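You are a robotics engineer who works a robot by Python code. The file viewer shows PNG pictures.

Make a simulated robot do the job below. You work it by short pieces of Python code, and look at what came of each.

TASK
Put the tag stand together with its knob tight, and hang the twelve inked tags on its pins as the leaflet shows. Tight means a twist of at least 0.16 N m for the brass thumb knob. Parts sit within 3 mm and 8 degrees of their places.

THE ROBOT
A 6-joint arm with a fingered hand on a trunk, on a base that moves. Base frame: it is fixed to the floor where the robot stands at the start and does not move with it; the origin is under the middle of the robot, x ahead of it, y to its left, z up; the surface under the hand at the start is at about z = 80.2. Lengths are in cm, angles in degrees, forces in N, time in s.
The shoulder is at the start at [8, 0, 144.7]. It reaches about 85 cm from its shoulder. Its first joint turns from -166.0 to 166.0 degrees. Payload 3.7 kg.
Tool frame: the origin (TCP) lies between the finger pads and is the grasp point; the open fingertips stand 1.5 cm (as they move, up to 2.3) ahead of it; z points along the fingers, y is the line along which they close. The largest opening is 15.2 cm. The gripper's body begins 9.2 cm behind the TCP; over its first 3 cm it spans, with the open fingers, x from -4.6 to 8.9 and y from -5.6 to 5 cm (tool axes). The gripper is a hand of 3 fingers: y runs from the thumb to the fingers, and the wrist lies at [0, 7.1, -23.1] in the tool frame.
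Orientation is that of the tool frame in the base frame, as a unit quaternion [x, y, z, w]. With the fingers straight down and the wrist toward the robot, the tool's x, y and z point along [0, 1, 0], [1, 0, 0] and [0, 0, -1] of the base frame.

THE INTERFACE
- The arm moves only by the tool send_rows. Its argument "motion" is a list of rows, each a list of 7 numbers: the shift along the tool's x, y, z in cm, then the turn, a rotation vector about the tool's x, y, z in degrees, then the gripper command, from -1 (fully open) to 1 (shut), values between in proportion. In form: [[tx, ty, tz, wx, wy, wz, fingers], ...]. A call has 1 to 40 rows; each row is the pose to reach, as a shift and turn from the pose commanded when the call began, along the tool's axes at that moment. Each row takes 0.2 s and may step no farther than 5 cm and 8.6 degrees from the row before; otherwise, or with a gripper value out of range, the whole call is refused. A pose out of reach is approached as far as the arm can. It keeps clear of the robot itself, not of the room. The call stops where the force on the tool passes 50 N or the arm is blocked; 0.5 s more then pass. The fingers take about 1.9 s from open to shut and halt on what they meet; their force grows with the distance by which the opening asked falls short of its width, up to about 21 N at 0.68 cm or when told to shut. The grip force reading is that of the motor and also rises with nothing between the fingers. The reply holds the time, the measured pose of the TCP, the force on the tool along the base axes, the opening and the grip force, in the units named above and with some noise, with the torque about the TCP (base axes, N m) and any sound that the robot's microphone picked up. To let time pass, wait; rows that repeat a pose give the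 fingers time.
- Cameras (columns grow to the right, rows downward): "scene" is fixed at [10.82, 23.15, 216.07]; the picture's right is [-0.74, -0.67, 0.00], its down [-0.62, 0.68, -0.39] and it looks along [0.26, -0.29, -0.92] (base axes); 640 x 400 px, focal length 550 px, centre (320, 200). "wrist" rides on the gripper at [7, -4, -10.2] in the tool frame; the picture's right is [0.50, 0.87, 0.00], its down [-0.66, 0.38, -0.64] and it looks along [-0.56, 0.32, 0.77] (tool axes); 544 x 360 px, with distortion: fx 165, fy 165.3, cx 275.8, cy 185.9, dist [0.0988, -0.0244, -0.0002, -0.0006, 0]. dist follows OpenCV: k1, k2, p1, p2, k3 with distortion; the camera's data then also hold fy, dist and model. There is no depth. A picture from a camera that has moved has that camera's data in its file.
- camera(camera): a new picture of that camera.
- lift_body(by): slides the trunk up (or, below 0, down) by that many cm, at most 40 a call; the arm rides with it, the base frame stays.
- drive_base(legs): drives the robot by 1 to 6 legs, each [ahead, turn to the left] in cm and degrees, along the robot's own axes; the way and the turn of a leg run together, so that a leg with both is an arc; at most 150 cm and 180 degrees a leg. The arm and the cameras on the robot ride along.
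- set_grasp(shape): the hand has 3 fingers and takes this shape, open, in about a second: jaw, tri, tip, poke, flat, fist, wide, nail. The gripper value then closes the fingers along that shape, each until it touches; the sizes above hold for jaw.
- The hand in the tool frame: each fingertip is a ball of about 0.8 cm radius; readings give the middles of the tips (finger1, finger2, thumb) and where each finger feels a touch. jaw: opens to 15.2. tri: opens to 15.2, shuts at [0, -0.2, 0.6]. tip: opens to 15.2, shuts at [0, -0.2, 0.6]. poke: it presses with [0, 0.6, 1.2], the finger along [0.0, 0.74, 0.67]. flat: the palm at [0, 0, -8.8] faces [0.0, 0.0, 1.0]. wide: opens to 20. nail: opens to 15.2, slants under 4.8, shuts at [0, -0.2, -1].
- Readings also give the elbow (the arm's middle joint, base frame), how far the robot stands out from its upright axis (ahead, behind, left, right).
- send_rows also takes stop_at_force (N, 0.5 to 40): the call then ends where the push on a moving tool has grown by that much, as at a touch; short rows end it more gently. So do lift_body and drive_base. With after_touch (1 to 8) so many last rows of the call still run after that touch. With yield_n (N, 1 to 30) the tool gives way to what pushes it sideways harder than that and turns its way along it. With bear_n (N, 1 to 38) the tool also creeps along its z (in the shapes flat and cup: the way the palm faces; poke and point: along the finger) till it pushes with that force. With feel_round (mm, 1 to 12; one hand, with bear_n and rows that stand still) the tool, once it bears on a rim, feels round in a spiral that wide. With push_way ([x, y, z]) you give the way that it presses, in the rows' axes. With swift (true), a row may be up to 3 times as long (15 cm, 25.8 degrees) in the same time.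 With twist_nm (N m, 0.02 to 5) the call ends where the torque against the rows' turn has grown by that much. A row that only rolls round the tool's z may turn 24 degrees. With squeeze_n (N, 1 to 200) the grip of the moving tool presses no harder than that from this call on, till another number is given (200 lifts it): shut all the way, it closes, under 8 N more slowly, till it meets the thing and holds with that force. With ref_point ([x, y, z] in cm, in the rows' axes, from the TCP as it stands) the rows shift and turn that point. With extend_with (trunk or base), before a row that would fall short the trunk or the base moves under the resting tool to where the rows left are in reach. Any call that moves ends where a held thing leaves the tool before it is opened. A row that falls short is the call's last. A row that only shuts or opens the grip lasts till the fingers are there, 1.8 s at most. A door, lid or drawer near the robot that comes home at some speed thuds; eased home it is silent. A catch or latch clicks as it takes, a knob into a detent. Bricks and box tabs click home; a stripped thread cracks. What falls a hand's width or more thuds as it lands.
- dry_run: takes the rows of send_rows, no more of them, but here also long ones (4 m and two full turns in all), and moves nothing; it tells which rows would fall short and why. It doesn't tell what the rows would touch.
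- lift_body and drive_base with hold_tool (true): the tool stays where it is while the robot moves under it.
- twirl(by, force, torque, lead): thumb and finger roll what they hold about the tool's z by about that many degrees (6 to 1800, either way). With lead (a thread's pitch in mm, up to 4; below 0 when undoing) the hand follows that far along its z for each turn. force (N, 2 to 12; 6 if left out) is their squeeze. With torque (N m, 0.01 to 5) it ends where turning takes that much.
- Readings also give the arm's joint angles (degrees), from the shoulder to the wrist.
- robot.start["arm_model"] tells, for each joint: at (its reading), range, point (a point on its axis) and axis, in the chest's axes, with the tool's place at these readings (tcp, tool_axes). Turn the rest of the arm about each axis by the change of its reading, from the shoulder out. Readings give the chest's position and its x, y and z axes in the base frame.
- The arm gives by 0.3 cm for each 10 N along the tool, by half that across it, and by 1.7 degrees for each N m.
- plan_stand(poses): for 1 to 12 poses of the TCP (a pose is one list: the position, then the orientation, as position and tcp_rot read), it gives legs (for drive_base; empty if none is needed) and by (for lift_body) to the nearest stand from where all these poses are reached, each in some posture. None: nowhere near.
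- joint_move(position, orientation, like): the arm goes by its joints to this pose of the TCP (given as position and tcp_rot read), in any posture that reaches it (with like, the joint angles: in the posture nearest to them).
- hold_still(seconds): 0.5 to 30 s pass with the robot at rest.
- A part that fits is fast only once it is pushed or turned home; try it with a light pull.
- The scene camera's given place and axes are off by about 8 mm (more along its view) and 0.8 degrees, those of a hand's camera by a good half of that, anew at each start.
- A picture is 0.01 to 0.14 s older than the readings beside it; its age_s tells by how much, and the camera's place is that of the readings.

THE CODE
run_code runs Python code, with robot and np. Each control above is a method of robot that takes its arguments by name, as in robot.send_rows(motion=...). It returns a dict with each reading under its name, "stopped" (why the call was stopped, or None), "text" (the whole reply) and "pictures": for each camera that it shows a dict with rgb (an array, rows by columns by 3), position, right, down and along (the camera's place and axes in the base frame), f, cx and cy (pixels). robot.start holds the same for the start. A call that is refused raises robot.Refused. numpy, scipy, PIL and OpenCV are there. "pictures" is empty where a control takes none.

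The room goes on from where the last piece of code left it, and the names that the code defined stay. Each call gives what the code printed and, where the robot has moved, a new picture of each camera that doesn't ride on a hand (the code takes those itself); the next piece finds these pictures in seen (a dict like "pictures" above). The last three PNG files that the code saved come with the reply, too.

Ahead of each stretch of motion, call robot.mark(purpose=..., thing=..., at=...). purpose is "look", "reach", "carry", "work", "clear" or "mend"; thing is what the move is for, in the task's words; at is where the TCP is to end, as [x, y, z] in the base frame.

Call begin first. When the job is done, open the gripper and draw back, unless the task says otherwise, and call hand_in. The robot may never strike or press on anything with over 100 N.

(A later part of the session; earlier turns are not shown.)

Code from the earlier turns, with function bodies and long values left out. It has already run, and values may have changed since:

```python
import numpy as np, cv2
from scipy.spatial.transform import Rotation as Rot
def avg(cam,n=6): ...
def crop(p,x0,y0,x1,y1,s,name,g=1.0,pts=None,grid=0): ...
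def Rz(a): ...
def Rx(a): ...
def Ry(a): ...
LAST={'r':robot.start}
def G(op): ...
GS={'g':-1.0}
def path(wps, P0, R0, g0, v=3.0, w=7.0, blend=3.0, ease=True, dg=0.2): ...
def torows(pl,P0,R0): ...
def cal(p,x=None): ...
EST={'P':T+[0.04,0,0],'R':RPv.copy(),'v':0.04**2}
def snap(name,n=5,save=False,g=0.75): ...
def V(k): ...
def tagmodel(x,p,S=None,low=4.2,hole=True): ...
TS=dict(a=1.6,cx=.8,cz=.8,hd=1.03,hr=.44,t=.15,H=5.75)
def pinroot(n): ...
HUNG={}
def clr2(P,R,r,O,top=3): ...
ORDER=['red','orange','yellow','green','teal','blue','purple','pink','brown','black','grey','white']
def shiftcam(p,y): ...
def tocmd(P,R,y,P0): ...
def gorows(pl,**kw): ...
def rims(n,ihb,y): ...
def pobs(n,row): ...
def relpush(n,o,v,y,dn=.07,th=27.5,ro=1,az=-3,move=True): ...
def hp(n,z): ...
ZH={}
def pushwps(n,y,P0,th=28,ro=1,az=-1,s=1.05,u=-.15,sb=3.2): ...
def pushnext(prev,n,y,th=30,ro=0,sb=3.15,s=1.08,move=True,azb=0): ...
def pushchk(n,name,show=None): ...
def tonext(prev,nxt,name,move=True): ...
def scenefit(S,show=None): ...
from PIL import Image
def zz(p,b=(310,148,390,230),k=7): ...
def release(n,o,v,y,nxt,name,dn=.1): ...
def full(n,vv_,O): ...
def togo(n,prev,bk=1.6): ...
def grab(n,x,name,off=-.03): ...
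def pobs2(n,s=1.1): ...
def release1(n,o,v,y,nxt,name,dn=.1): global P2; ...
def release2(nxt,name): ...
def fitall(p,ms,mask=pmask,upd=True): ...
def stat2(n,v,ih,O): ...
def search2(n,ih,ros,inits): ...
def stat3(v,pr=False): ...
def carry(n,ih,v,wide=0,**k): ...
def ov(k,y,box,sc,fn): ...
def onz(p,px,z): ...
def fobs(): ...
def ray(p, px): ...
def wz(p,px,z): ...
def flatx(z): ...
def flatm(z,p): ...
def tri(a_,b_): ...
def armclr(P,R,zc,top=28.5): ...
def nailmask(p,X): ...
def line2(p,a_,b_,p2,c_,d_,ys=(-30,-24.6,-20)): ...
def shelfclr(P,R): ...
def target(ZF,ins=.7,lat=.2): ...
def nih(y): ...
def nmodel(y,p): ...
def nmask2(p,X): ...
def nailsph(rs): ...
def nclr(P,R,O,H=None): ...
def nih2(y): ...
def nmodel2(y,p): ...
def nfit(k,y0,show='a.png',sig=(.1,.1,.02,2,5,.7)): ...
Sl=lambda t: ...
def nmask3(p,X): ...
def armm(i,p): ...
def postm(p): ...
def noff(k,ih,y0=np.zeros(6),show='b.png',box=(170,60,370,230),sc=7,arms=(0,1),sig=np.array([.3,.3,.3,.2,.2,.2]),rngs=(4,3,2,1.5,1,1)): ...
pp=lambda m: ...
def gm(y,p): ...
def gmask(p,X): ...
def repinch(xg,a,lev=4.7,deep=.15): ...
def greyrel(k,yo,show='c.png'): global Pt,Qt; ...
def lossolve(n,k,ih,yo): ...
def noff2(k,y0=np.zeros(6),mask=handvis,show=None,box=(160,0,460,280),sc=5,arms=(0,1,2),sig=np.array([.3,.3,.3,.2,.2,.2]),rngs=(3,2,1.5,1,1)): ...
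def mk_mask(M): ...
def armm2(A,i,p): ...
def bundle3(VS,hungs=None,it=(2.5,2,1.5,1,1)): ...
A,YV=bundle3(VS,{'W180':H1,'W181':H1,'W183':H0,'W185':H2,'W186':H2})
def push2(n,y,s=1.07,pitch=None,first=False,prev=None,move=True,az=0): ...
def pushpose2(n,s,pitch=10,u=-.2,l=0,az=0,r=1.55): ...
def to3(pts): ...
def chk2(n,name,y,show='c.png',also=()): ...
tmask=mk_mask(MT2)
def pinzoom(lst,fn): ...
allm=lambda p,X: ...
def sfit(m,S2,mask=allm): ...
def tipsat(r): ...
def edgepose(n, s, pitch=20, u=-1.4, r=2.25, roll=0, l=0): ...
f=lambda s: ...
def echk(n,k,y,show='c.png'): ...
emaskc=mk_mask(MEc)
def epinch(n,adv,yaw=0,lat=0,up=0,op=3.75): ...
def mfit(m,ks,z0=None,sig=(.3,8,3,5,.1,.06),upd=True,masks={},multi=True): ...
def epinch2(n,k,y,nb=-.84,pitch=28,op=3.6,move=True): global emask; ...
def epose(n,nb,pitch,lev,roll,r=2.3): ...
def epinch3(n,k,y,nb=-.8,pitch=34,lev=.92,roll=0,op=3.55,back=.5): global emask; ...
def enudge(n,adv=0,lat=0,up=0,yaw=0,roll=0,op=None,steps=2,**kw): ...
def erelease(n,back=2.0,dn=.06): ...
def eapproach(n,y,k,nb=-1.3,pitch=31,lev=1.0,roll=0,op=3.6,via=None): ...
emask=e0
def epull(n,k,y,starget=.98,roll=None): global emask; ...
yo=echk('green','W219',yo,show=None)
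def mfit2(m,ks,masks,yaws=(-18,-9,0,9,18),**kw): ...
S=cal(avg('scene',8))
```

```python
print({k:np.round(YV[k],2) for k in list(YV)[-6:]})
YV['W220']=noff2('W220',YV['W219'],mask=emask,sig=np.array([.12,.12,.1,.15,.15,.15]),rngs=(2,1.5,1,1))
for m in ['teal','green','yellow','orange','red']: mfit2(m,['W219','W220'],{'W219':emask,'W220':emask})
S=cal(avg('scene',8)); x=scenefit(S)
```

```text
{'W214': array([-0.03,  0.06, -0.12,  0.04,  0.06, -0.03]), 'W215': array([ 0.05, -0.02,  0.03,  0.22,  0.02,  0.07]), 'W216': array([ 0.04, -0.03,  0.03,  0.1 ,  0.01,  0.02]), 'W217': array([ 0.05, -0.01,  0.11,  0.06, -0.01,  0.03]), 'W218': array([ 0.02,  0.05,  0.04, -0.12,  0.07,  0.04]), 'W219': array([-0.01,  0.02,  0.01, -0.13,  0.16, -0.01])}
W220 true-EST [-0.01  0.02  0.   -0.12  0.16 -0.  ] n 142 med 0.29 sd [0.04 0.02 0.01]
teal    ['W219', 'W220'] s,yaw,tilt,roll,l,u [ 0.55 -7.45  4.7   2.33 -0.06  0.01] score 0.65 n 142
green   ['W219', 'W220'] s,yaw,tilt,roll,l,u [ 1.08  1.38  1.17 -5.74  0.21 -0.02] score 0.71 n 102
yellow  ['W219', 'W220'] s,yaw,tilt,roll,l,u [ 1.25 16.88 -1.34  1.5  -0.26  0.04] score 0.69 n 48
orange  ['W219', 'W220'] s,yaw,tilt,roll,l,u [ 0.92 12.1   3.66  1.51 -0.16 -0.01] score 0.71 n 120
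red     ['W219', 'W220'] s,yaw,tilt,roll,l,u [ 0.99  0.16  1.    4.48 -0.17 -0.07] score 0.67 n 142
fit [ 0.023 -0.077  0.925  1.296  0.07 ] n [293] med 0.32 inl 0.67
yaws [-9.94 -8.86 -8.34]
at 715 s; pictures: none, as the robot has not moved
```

```python
S=cal(avg('scene',12)); x=scenefit(S); S2=dict(S); S2['position']=S['position']-np.array([x[0],x[1],0])
for m in ['red','orange','yellow','green','teal','blue','purple','pink','grey']:
    z=sfit(m,S2)
pts=np.vstack([[pinroot(m)[0]-pinroot(m)[1][:,0]*s for s in(0,1,2.5)] for m in ORDER[:5]])
crop(S2,318,172,388,236,16,'s.png',g=.8,pts=pts)
for m in ['teal','yellow']:
    z0=ZH[m].copy()
    for s0 in (.6,.8,1.0,1.2):
        ZH[m]=z0.copy(); ZH[m][0]=s0; sfit(m,S2)
    ZH[m]=z0
```

```text
fit [ 0.028 -0.078  0.941  1.232  0.086] n [294] med 0.32 inl 0.67
yaws [-9.92 -8.93 -8.33]
red fit [ 1.031  1.051  0.252  4.399 -0.174 -0.048] n [50] med 0.08 inl 0.88
orange fit [ 0.924 13.242  0.013  2.208 -0.038 -0.052] n [49] med 0.11 inl 0.94
yellow fit [ 0.802 16.46  -0.05   1.913 -0.031 -0.053] n [45] med 0.14 inl 0.78
green fit [ 1.006  3.275  0.499 -5.724  0.206 -0.051] n [50] med 0.08 inl 0.88
teal fit [ 0.788 -1.667 -0.577  2.389 -0.077 -0.051] n [30] med 0.17 inl 0.93
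blue fit [ 0.983  2.515  1.041 -3.082  0.105 -0.05 ] n [51] med 0.16 inl 0.84
purple fit [ 0.82   0.433  0.912 -4.762  0.175 -0.051] n [50] med 0.13 inl 0.78
pink fit [ 0.82   0.156  0.835 -4.653  0.169 -0.051] n [50] med 0.08 inl 0.92
grey fit [ 0.724 -0.816  0.776 -6.323  0.166 -0.045] n [50] med 0.1 inl 0.84
teal fit [ 0.795 -1.551 -0.611  2.397 -0.076 -0.051] n [32] med 0.19 inl 0.94
teal fit [ 0.788 -1.776 -0.547  2.331 -0.074 -0.052] n [35] med 0.18 inl 0.91
teal fit [ 0.759 -2.647 -0.284  2.315 -0.075 -0.051] n [44] med 0.21 inl 0.91
teal fit [ 0.756 -2.562 -0.298  2.386 -0.072 -0.052] n [47] med 0.21 inl 0.91
yellow fit [ 0.792 16.668 -0.145  1.902 -0.035 -0.053] n [45] med 0.14 inl 0.76
yellow fit [ 0.799 16.621 -0.1    1.992 -0.029 -0.053] n [45] med 0.17 inl 0.73
yellow fit [ 0.797 16.564 -0.035  1.934 -0.032 -0.053] n [46] med 0.16 inl 0.76
yellow fit [ 0.799 16.62  -0.075  1.916 -0.031 -0.053] n [46] med 0.14 inl 0.76
at 715 s; pictures: s.png
```

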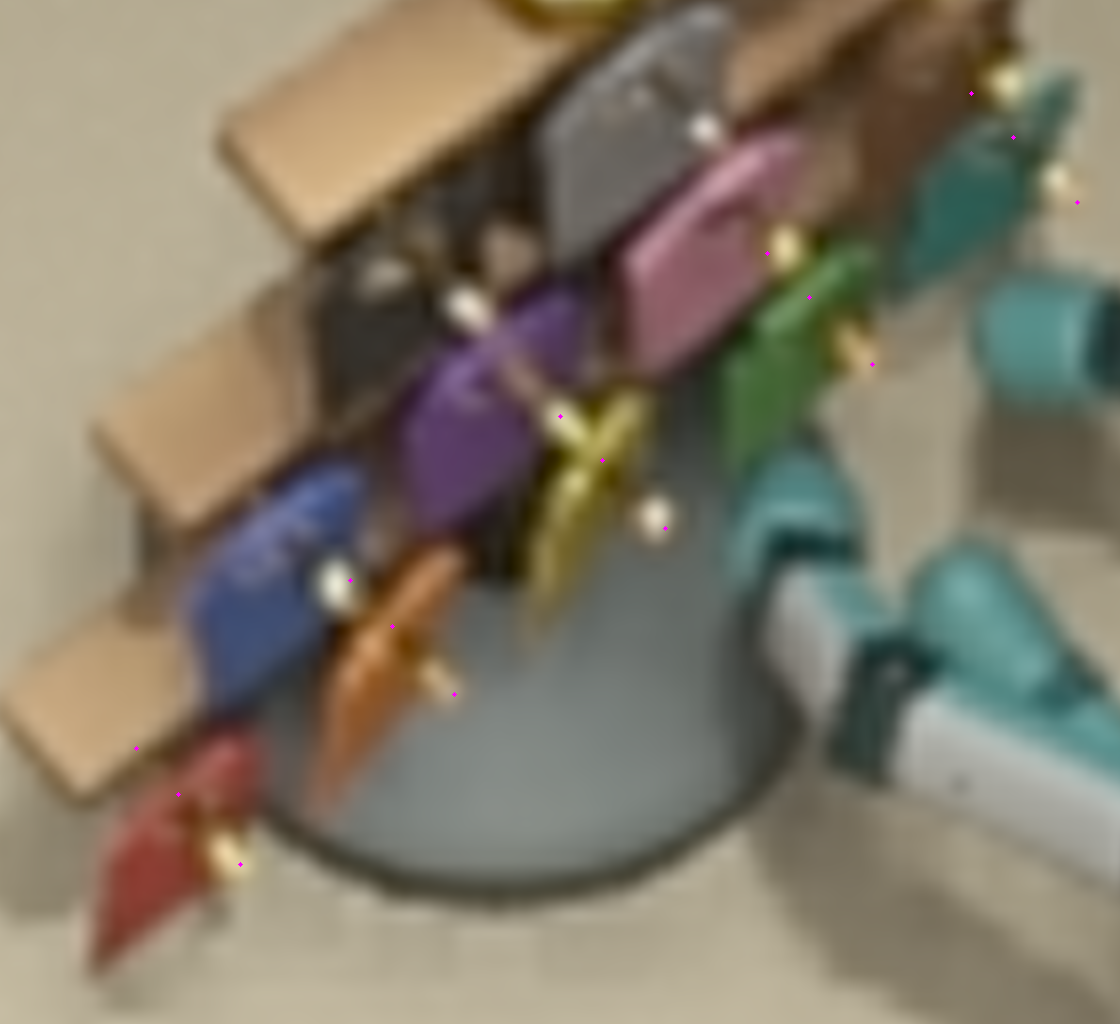

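```python
ZH['yellow']=np.array([.86,16.5,0,1.8,-.1,-.04]); HUNG['yellow']=hp('yellow',ZH['yellow'])
ZH['teal']=np.array([.8,-3,0,2.3,-.07,-.04]); HUNG['teal']=hp('teal',ZH['teal'])
yo=np.array([0,.03,.02,0,.05,0]); n='yellow'
P0,R0=EST['P'].copy(),EST['R'].copy(); f=lambda s:(*tocmd(*pushpose2(n,s,10),yo,P0),G(1.55))
print(np.round(f(3.4)[0],2),P0, np.degrees(Rot.from_matrix(f(3.4)[1]@R0.T).as_rotvec()))
wps=[f(3.6),f(2.3),f(1.6)]; pl=path(wps,P0,R0,GS['g'],[1.2,.7,.3],7,1.2,True,.2); O=fobs()
print([clr2(P+yo[:3],R,.8+(1-g)*3.8 if g<G(1.6) else 1.55,O,1)[0] for P,R,g in pl]); print(robot.dry_run(motion=torows(pl,P0,R0))['text'])
```

```text
[ 35.37 -21.62  88.83] [ 34.90284323 -25.84813571  88.53306102] [ -3.27417186 -13.92762016  -0.44745418]
[(1.16, 'pins/thumb'), (0.74, 'pins/thumb'), (1.01, 'pins/f2'), (1.4, 'pins/f2'), (1.09, 'pins/thumb'), (0.67, 'pins/thumb'), (0.51, 'pins/thumb'), (0.42, 'yellow/f2'), (0.3, 'yellow/f2')]
every row is in reach
fingertips at the last pose, as now bent (base frame): [[37.3, -21.8, 86.1], [38.3, -19.6, 90.1], [37.7, -24.1, 90.0]]
at 715 s; pictures: scene
```

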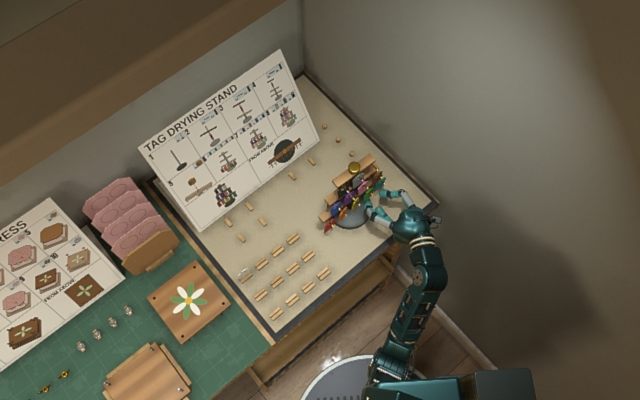

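```python
robot.mark(purpose='mend',thing='yellow tag',at=[float(t) for t in pl[-1][0]]); gorows(pl)
T=np.array(LAST['r']['fingertips']); print(T)
snap('W221',6); T=np.array(LAST['r']['fingertips']); YV['W221']=noff2('W221',yo,mask=tmask,sig=np.array([.12,.12,.1,.15,.15,.15]),rngs=(2,1.5,1,1)); y=YV['W221']
a,Rb=pinroot('yellow'); tp=T@EST['R'].T+EST['P']+y[:3]; print(' tips s,l,u',np.round(((tp-a)@Rb)*[-1,1,1]-[.875,0,0],2).tolist())
old={m:ZH[m].copy() for m in ZH}
for m in ['teal','green','yellow','orange']: mfit2(m,['W221'],{'W221':tmask})
p=shiftcam(V('W221'),y); crop(p,150,50,380,270,5,'c.png',g=.65,pts=np.vstack([tagmodel(HUNG[m],p,low=5.75)[0] for m in ['teal','green','yellow','orange']]))
```

```text
stopped None | P [ 37.16 -21.83  88.81] inn [ 0.02  0.13 -0.04] [ 0.13 -0.14  0.2 ] F [0.8, 0.1, -0.2] M [0.02, -0.02, 0.01] op 1.48 gf 0.0 q [113, 16, 114, 46, -38, -154] chest [-3.69, 14.21, 107.05]
   fingertips: [[1.42, 0.78, 0.65], [-1.42, 0.78, 0.6], [0.02, -1.61, 0.6]]
[[ 1.42  0.78  0.65]
 [-1.42  0.78  0.6 ]
 [ 0.02 -1.61  0.6 ]]
W221 true-EST [ 0.13  0.08  0.07 -0.07 -0.12 -0.1 ] n 148 med 0.36 sd [0.03 0.01 0.01]
 tips s,l,u [[1.82, 0.12, -2.59], [1.48, 1.55, -0.16], [1.43, -1.24, -0.21]]
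teal    ['W221'] s,yaw,tilt,roll,l,u [ 0.74 -0.72  8.17  3.79 -0.1  -0.03] score 0.54 n 54
green   ['W221'] s,yaw,tilt,roll,l,u [ 1.09 -1.61  0.07 -5.55  0.27 -0.07] score 0.60 n 71
yellow  ['W221'] s,yaw,tilt,roll,l,u [ 0.92 -0.4   1.25  0.46 -0.13 -0.02] score 0.76 n 25
orange  ['W221'] s,yaw,tilt,roll,l,u [ 0.7  12.28  2.49  2.63  0.01  0.04] score 0.77 n 17
at 718 s; pictures: scene, c.png
```

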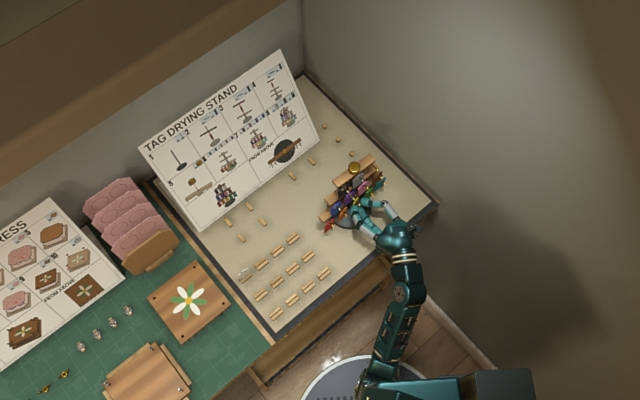

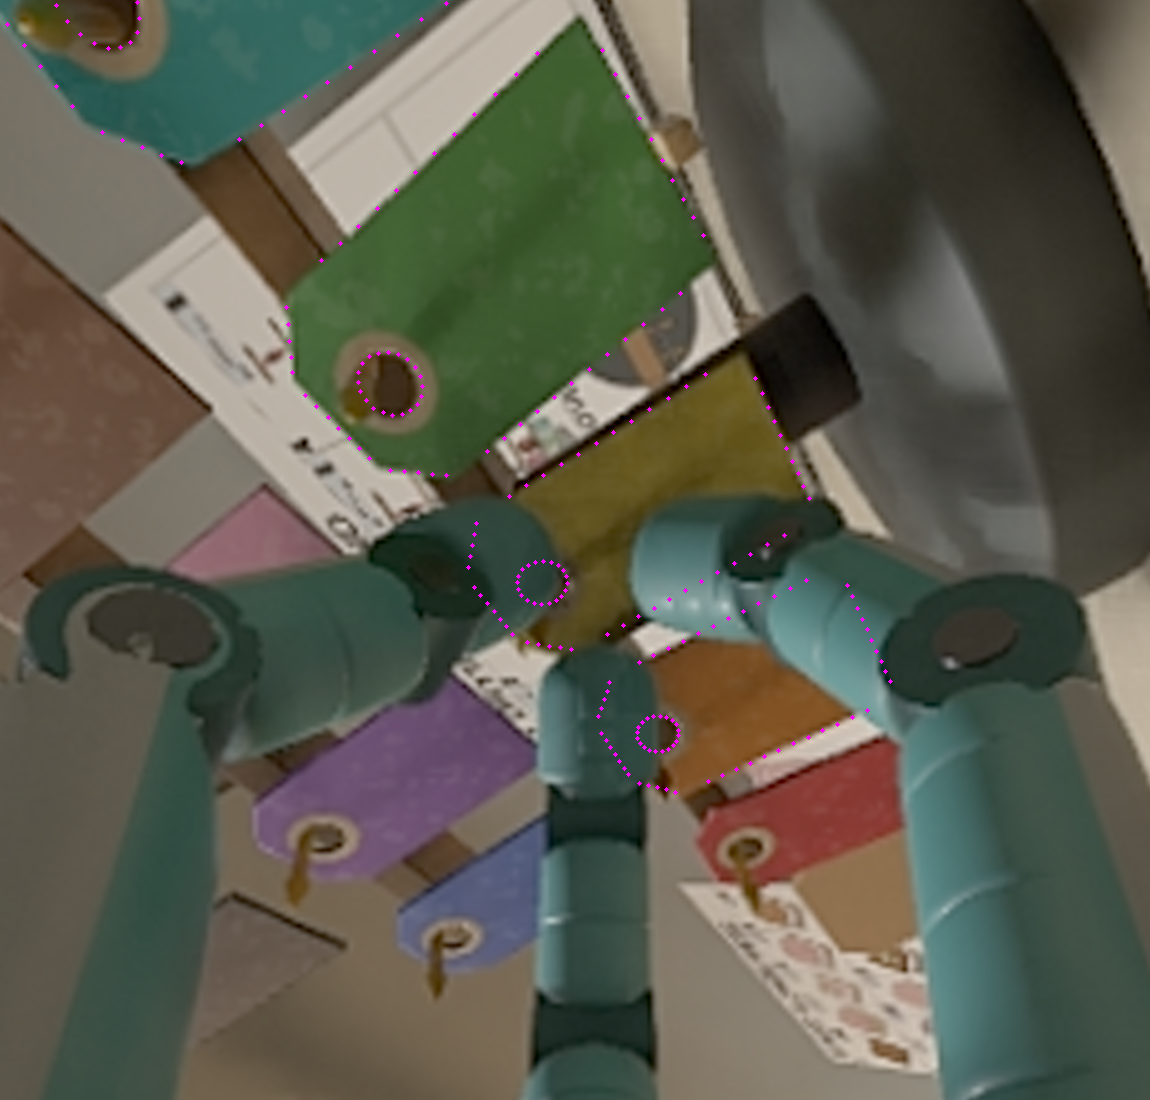

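```python
for m in old: ZH[m]=old[m]; HUNG[m]=hp(m,ZH[m])
S=cal(avg('scene',12)); S2=dict(S); S2['position']=S['position']-np.array([x[0],x[1],0])
for m in ['red','orange','yellow','green','teal']: z=sfit(m,S2)
crop(S2,318,172,388,236,16,'s.png',g=.8)
p=shiftcam(V('W221'),y); crop(p,235,105,345,215,10,'c.png',g=.55,pts=np.vstack([tagmodel(HUNG[m],p,low=5.75)[0] for m in ['yellow','orange']]))
```

```text
red fit [ 1.03   1.036  0.272  4.41  -0.173 -0.048] n [50] med 0.08 inl 0.88
orange fit [ 0.919 13.261  0.027  2.251 -0.035 -0.052] n [49] med 0.12 inl 0.88
yellow fit [ 0.758 15.478 -0.756  2.285 -0.038 -0.054] n [45] med 0.37 inl 0.62
green fit [ 1.006  2.777  0.275 -5.769  0.201 -0.05 ] n [45] med 0.08 inl 0.78
teal fit [ 0.779 -2.11  -0.375  2.312 -0.072 -0.052] n [37] med 0.16 inl 0.89
at 718 s; pictures: s.png, c.png
```

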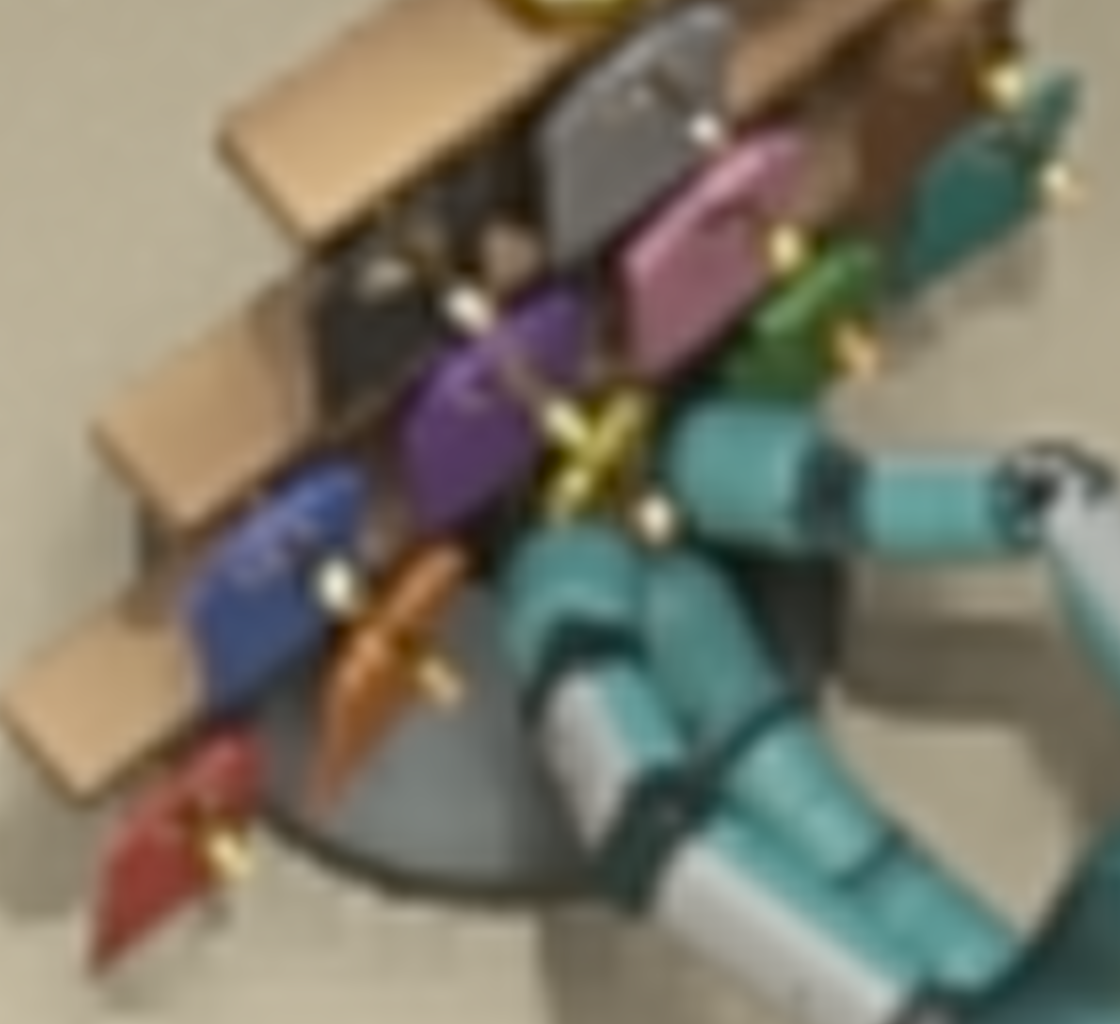

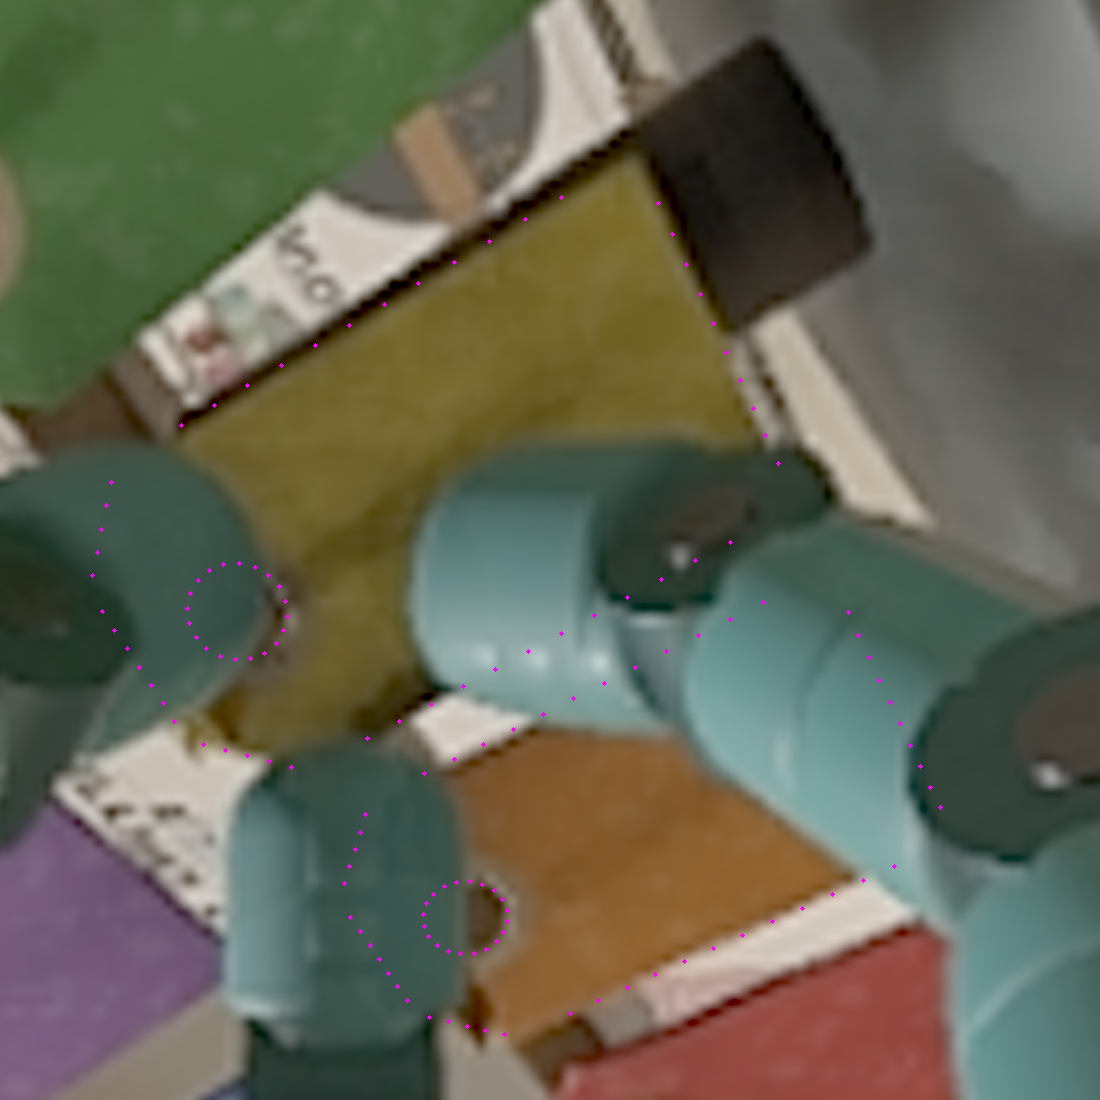

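```python
TIPS=np.array(LAST['r']['fingertips']); robot.mark(purpose='mend',thing='yellow tag',at=[float(t) for t in EST['P']+Rb[:,0]*.45])
enudge('yellow',adv=.45,lat=-.15,steps=3)
snap('W222',6); T=np.array(LAST['r']['fingertips']); YV['W222']=noff2('W222',y,mask=tmask,sig=np.array([.12,.12,.1,.15,.15,.15]),rngs=(2,1.5,1,1)); y=YV['W222']
a,Rb=pinroot('yellow'); tp=T@EST['R'].T+EST['P']+y[:3]; print(' tips s,l,u',np.round(((tp-a)@Rb)*[-1,1,1]-[.875,0,0],2).tolist())
S=cal(avg('scene',12)); S2=dict(S); S2['position']=S['position']-np.array([x[0],x[1],0])
crop(S2,318,172,388,236,16,'s.png',g=.8)
ZH['yellow'][:2]=[.82,3]; HUNG['yellow']=hp('yellow',ZH['yellow'])
p=shiftcam(V('W222'),y); crop(p,235,105,345,215,10,'c.png',g=.55,pts=np.vstack([tagmodel(HUNG[m],p,low=5.75)[0] for m in ['yellow','orange']]))
```

```text
stopped None | P [ 37.61 -22.01  88.81] inn [ 0.08  0.07 -0.02] [-0.1  -0.12  0.12] F [-0.2, 0.6, -0.4] M [0.0, -0.01, 0.02] op 1.48 gf 0.0 q [113, 16, 113, 46, -37, -154] chest [-3.69, 14.21, 107.05]
   fingertips: [[1.42, 0.78, 0.65], [-1.42, 0.78, 0.6], [0.02, -1.61, 0.6]]
W222 true-EST [ 0.11  0.06 -0.01 -0.06 -0.14 -0.11] n 144 med 0.32 sd [0.02 0.01 0.01]
 tips s,l,u [[1.36, -0.02, -2.68], [1.02, 1.4, -0.25], [0.97, -1.39, -0.3]]
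at 719 s; pictures: scene, s.png, c.png
```

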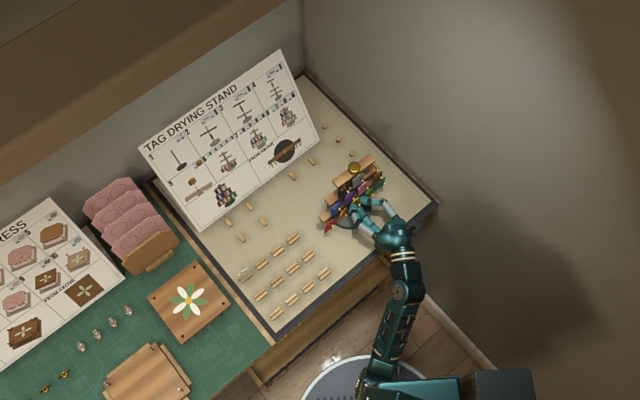

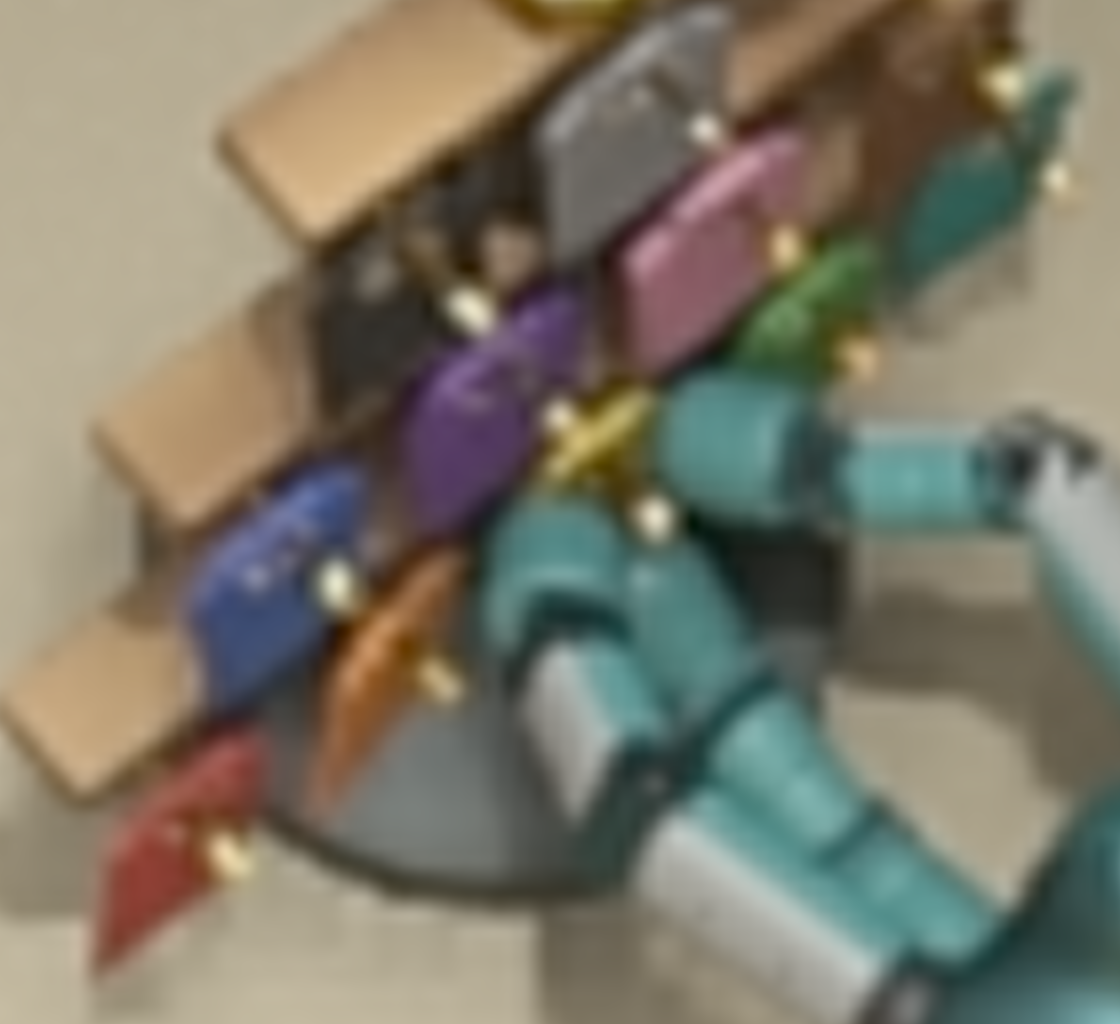

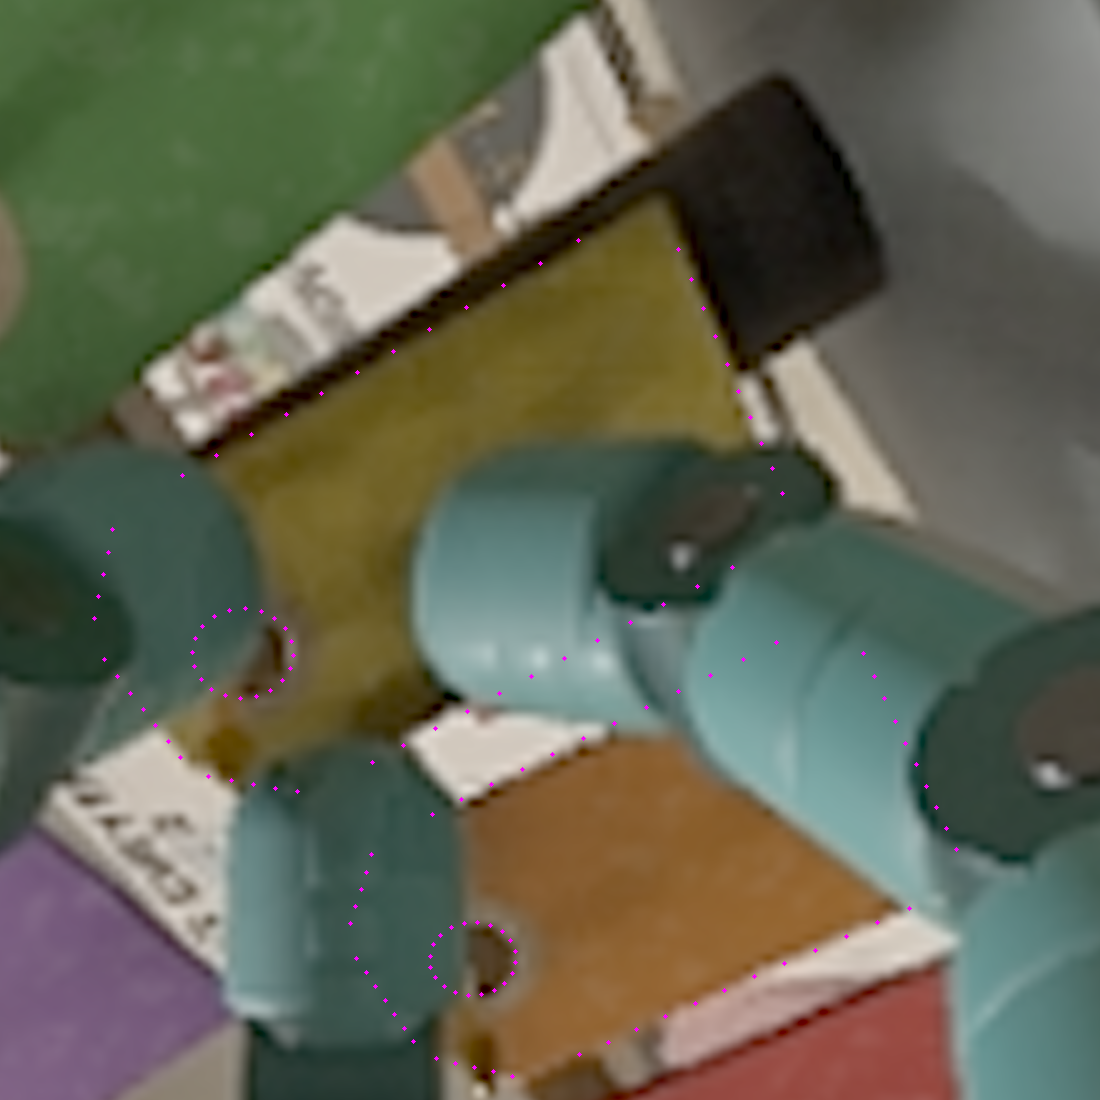

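```python
y1=np.array([.1,.06,.02,0,-.05,-.05]); zo=ZH['orange'].copy()
if push2('orange',y1,s=1.2,prev='yellow'):
    snap('W223',6); T=np.array(LAST['r']['fingertips']); YV['W223']=noff2('W223',y,mask=tmask,sig=np.array([.12,.12,.1,.15,.15,.15]),rngs=(2,1.5,1,1)); y=YV['W223']
    a,Rb=pinroot('orange'); tp=T@EST['R'].T+EST['P']+y[:3]; print(' tips s,l,u',np.round(((tp-a)@Rb)*[-1,1,1]-[.875,0,0],2).tolist())
    ZH['orange']=np.r_[.92,4,0,zo[3:]]; HUNG['orange']=hp('orange',ZH['orange'])
    for m in ['green','yellow']: mfit2(m,['W223'],{'W223':tmask})
    S=cal(avg('scene',12)); S2=dict(S); S2['position']=S['position']-np.array([x[0],x[1],0])
    crop(S2,318,172,388,236,16,'s.png',g=.8)
    p=shiftcam(V('W223'),y); crop(p,150,50,380,270,5,'c.png',g=.65,pts=np.vstack([tagmodel(HUNG[m],p,low=5.75)[0] for m in ['green','yellow','orange','red']]))
```

```text
orange 12 (0.31, 'pins/thumb')
stopped None | P [ 37.92 -17.6   88.98] inn [-0.08  0.06 -0.01] [ 0.09 -0.1  -0.03] F [-0.4, 0.2, 0.2] M [-0.01, 0.02, -0.03] op 1.48 gf 0.2 q [108, 16, 126, 28, -53, -142] chest [-3.69, 14.21, 107.05]
   fingertips: [[1.42, 0.78, 0.65], [-1.42, 0.78, 0.6], [0.02, -1.61, 0.6]]
W223 true-EST [ 0.02  0.07 -0.01 -0.28 -0.08 -0.06] n 121 med 0.32 sd [0.03 0.01 0.01]
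 tips s,l,u [[2.1, -0.01, -2.54], [1.32, 1.41, -0.21], [1.32, -1.38, -0.26]]
green   ['W223'] s,yaw,tilt,roll,l,u [ 0.7   0.47  7.48 -6.07  0.23  0.01] score 0.63 n 56
yellow  ['W223'] s,yaw,tilt,roll,l,u [ 0.73 -3.03  2.13  1.34 -0.08  0.02] score 0.72 n 71
at 721 s; pictures: scene, s.png, c.png
```

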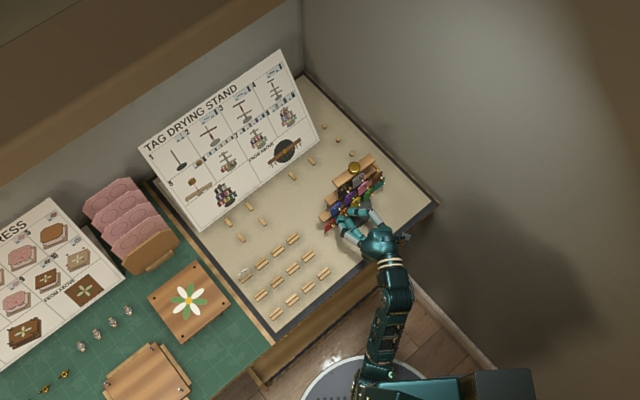

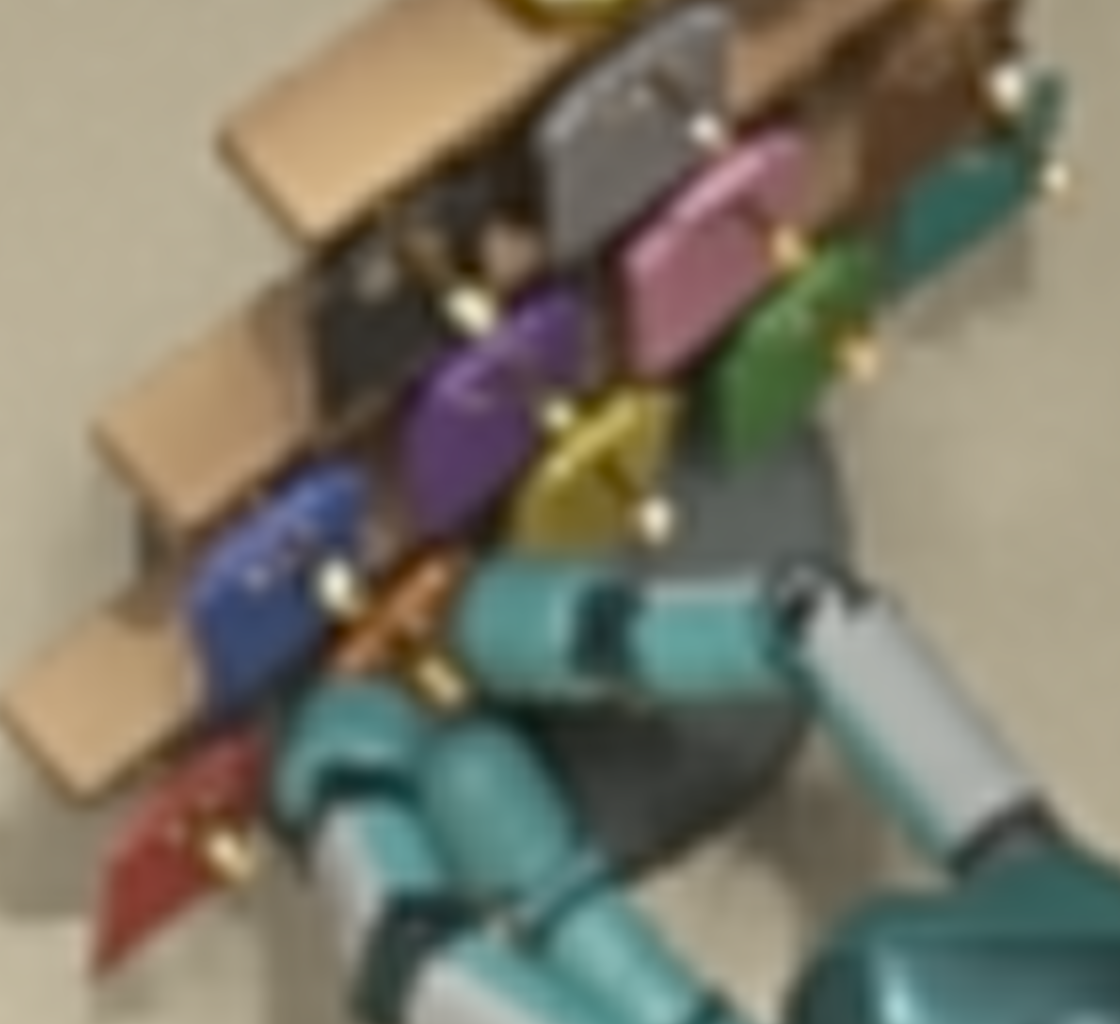

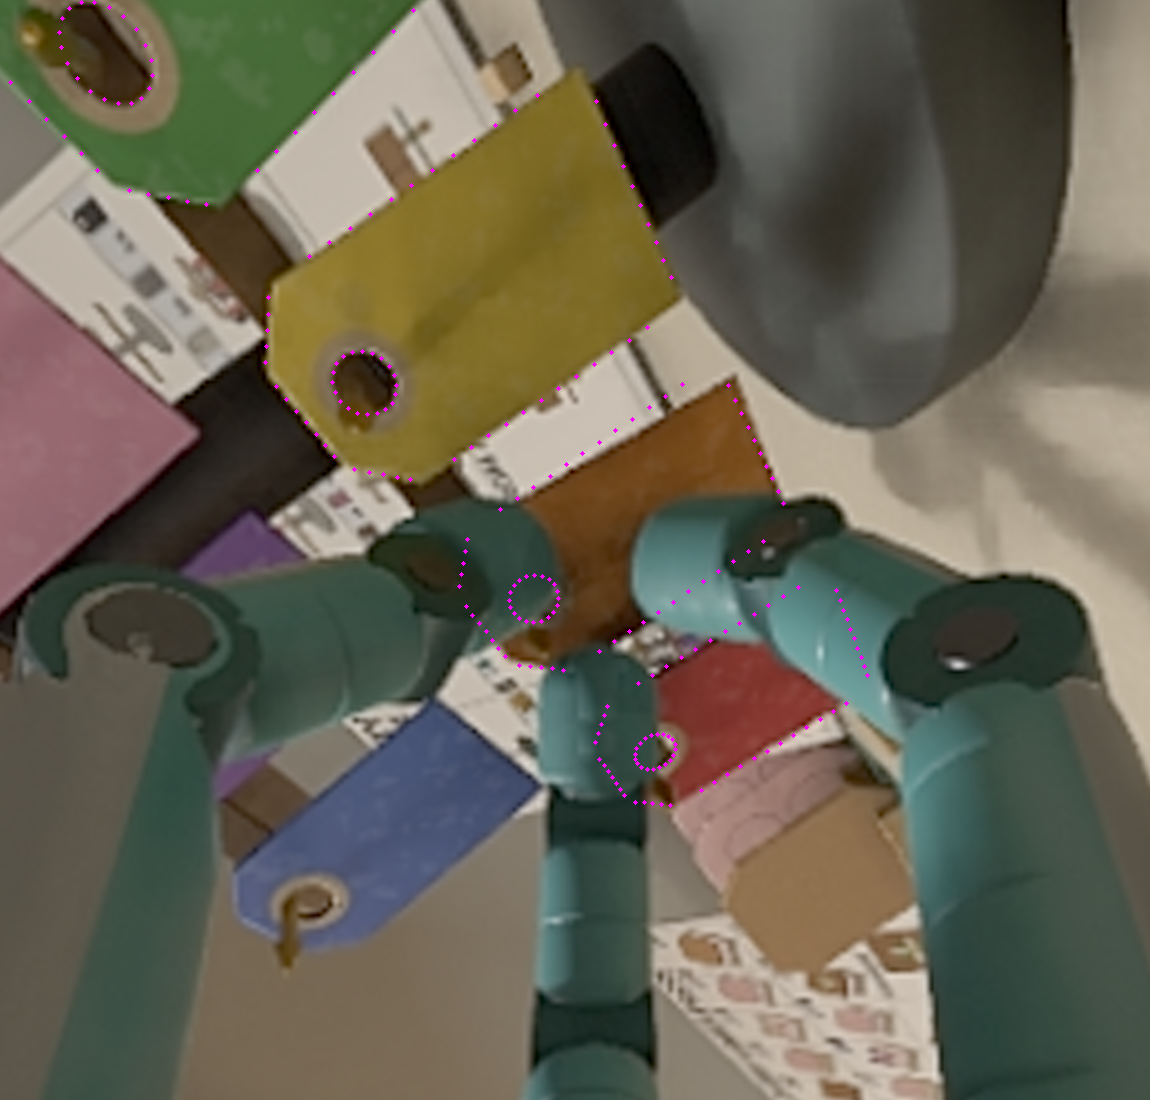

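```python
ZH['green']=np.array([1.0,1.3,0,-5.8,.2,-.04]); HUNG['green']=hp('green',ZH['green'])
S=cal(avg('scene',16)); x=scenefit(S); S2=dict(S); S2['position']=S['position']-np.array([x[0],x[1],0])
ZS={}
for m in ['red','orange','yellow','green','teal','blue','purple','pink','brown','grey']: ZS[m]=sfit(m,S2)
crop(S2,348,165,392,209,24,'s.png',g=.8,pts=np.vstack([tagmodel(hp(m,ZS[m]),S2,low=5.75,hole=False)[0] for m in ['teal','green','yellow']]))
p=shiftcam(V('W223'),y); crop(p,0,0,544,360,3,'c.png',g=.65)
```

```text
fit [ 0.018 -0.079  1.074  1.442  0.109] n [291] med 0.32 inl 0.65
yaws [-9.79 -8.72 -8.31]
red fit [ 1.065  2.324  0.328  4.539 -0.175 -0.048] n [49] med 0.18 inl 0.73
orange fit [ 0.944  4.072  1.083  0.897 -0.074 -0.047] n [49] med 0.33 inl 0.59
yellow fit [ 0.708 -2.281 -0.086  1.512 -0.055 -0.049] n [47] med 0.15 inl 0.77
green fit [ 0.943  2.305  0.517 -6.042  0.204 -0.05 ] n [50] med 0.06 inl 0.92
teal fit [ 0.61  -1.424 -0.517  2.444 -0.053 -0.055] n [37] med 0.19 inl 0.92
blue fit [ 0.97   1.436  1.18  -3.209  0.109 -0.051] n [51] med 0.17 inl 0.94
purple fit [ 0.821  0.133  0.826 -4.563  0.168 -0.049] n [50] med 0.18 inl 0.64
pink fit [ 0.823 -0.099  0.69  -4.987  0.163 -0.051] n [50] med 0.09 inl 0.92
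brown fit [ 0.923  0.045  0.347 -5.063  0.204 -0.053] n [48] med 0.25 inl 0.77
grey fit [ 0.717 -1.037  0.678 -6.319  0.168 -0.045] n [50] med 0.1 inl 0.86
at 721 s; pictures: s.png, c.png
```

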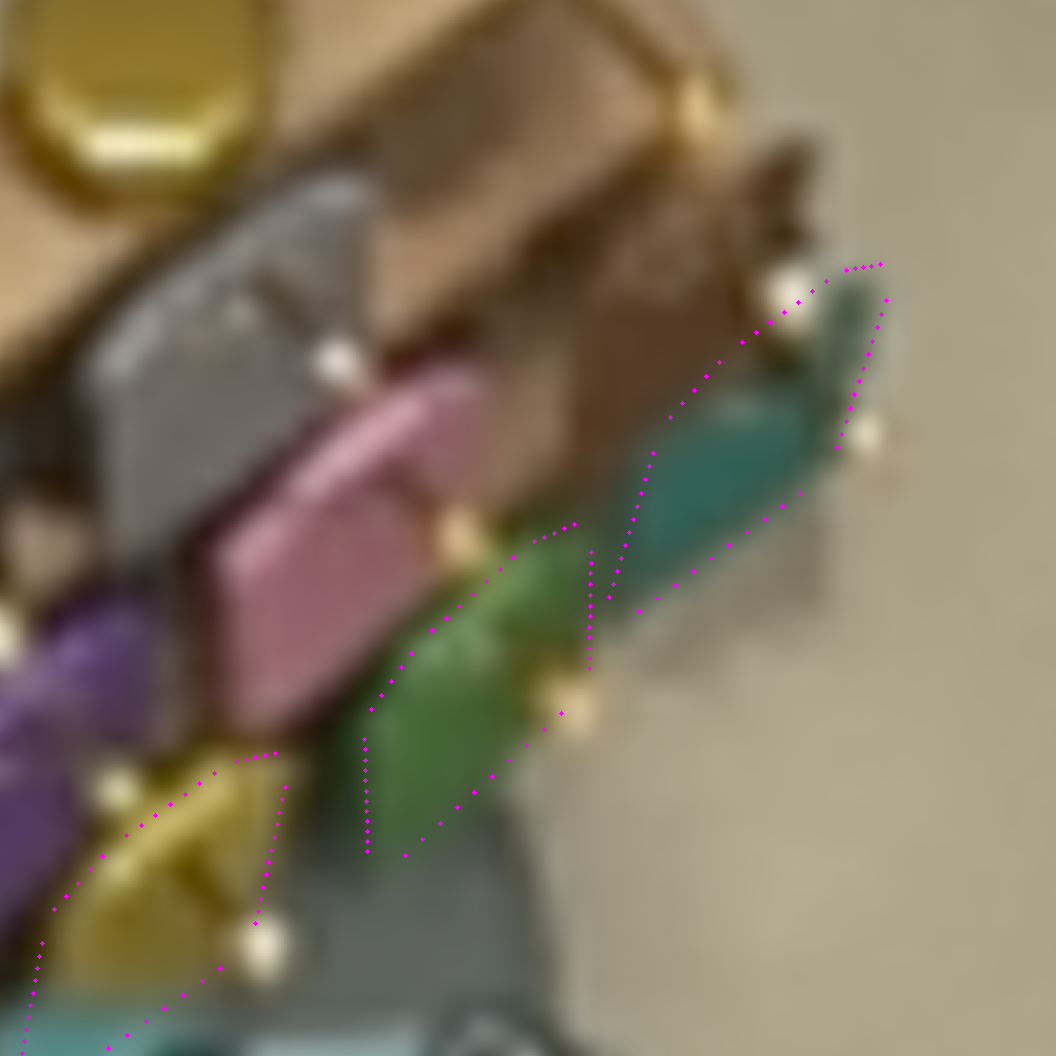

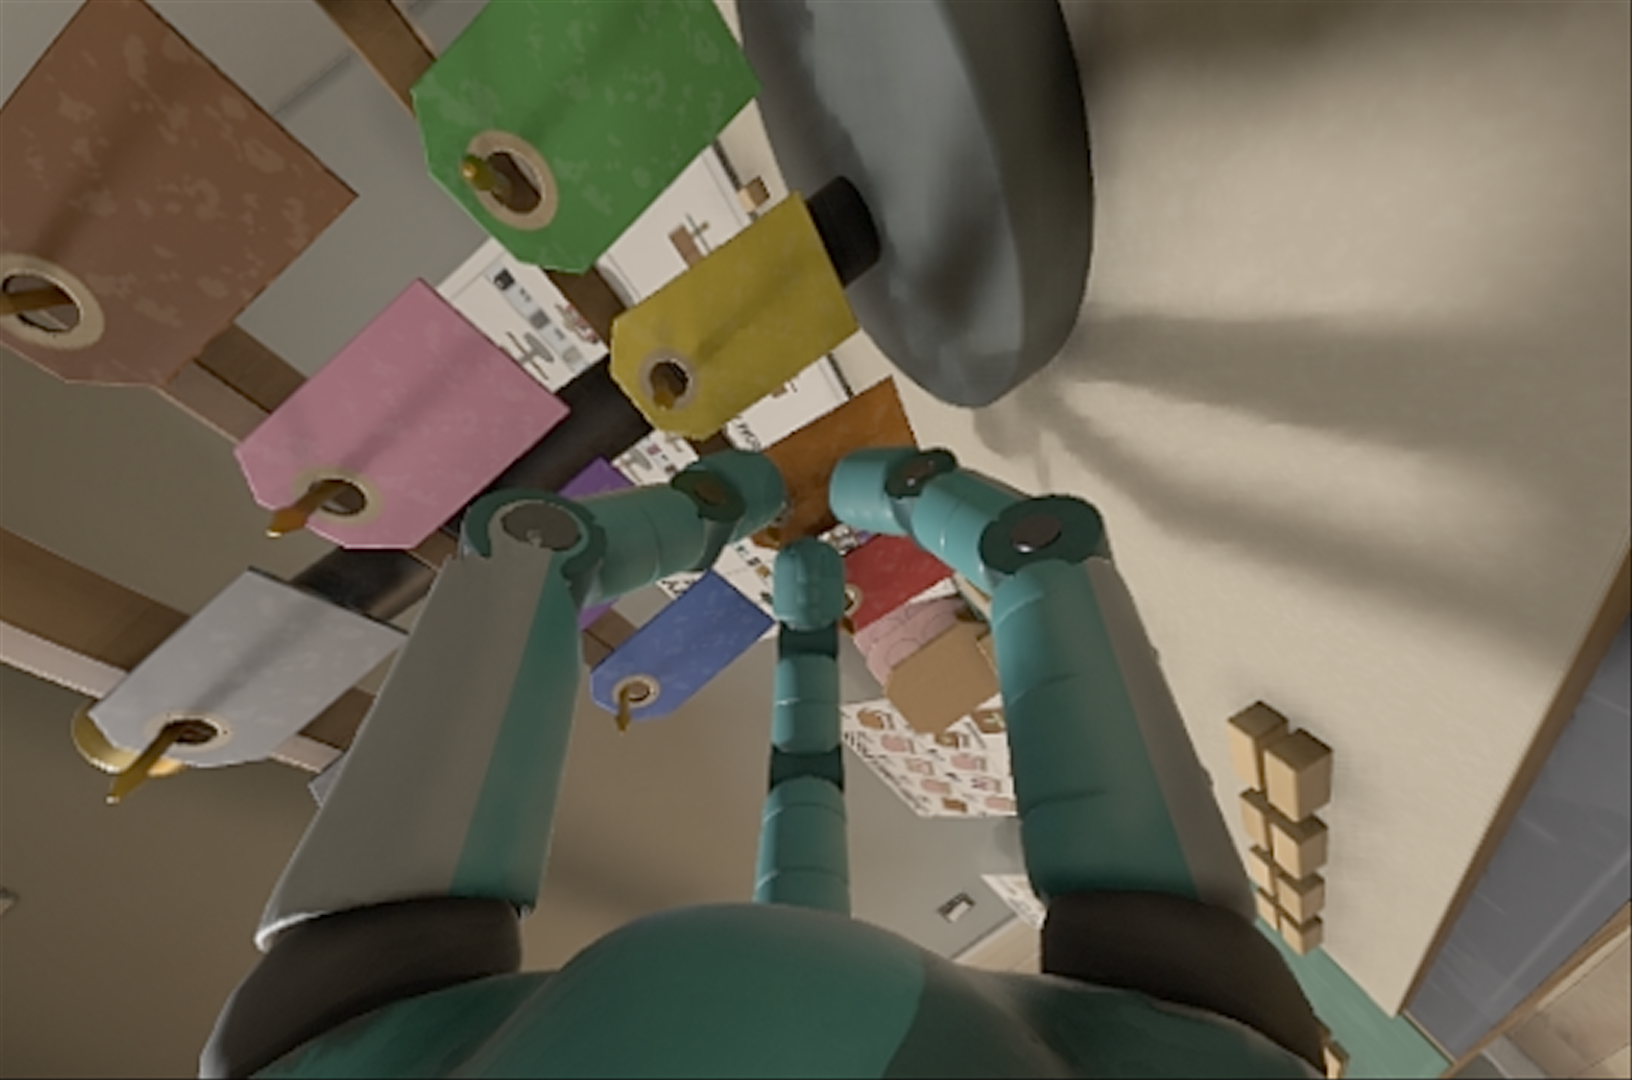

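```python
SOLD=S2
for yw in (0,4,8,12):
    z0=np.r_[.93,yw,0,1.5,-.06,-.04]; mfit('orange',['W223'],z0=z0,masks={'W223':tmask},upd=False,multi=False,sig=(.08,6,1,2,.05,.04))
ims=[]
p=shiftcam(V('W223'),y)
for yw in (0,6,12):
    o=crop(p,235,115,320,195,6,None,g=.5,pts=tagmodel(hp('orange',np.r_[.93,yw,0,1.5,-.06,-.04]),p,low=5.75)[0]); ims.append(o)
Image.fromarray(np.hstack(ims)).save('c.png')
ims=[crop(S2,334,198,354,220,24,None,g=.8,pts=tagmodel(hp('orange',np.r_[.93,yw,0,1.5,-.06,-.04]),S2,low=5.75,hole=False)[0]) for yw in (0,6,12)]
Image.fromarray(np.hstack(ims)).save('s.png'); print(TS)
```

```text
orange  ['W223'] s,yaw,tilt,roll,l,u [ 0.87  5.17  0.84  5.29 -0.17 -0.08] score 0.79 n 23
orange  ['W223'] s,yaw,tilt,roll,l,u [ 0.86  5.65  1.02  5.43 -0.17 -0.08] score 0.81 n 22
orange  ['W223'] s,yaw,tilt,roll,l,u [ 0.86  6.08  1.    5.49 -0.17 -0.08] score 0.82 n 22
orange  ['W223'] s,yaw,tilt,roll,l,u [ 0.85  6.59  0.69  5.45 -0.16 -0.09] score 0.75 n 25
{'a': 1.6, 'cx': 0.8, 'cz': 0.8, 'hd': 1.03, 'hr': 0.44, 't': 0.15, 'H': 5.75}
at 721 s; pictures: c.png, s.png
```

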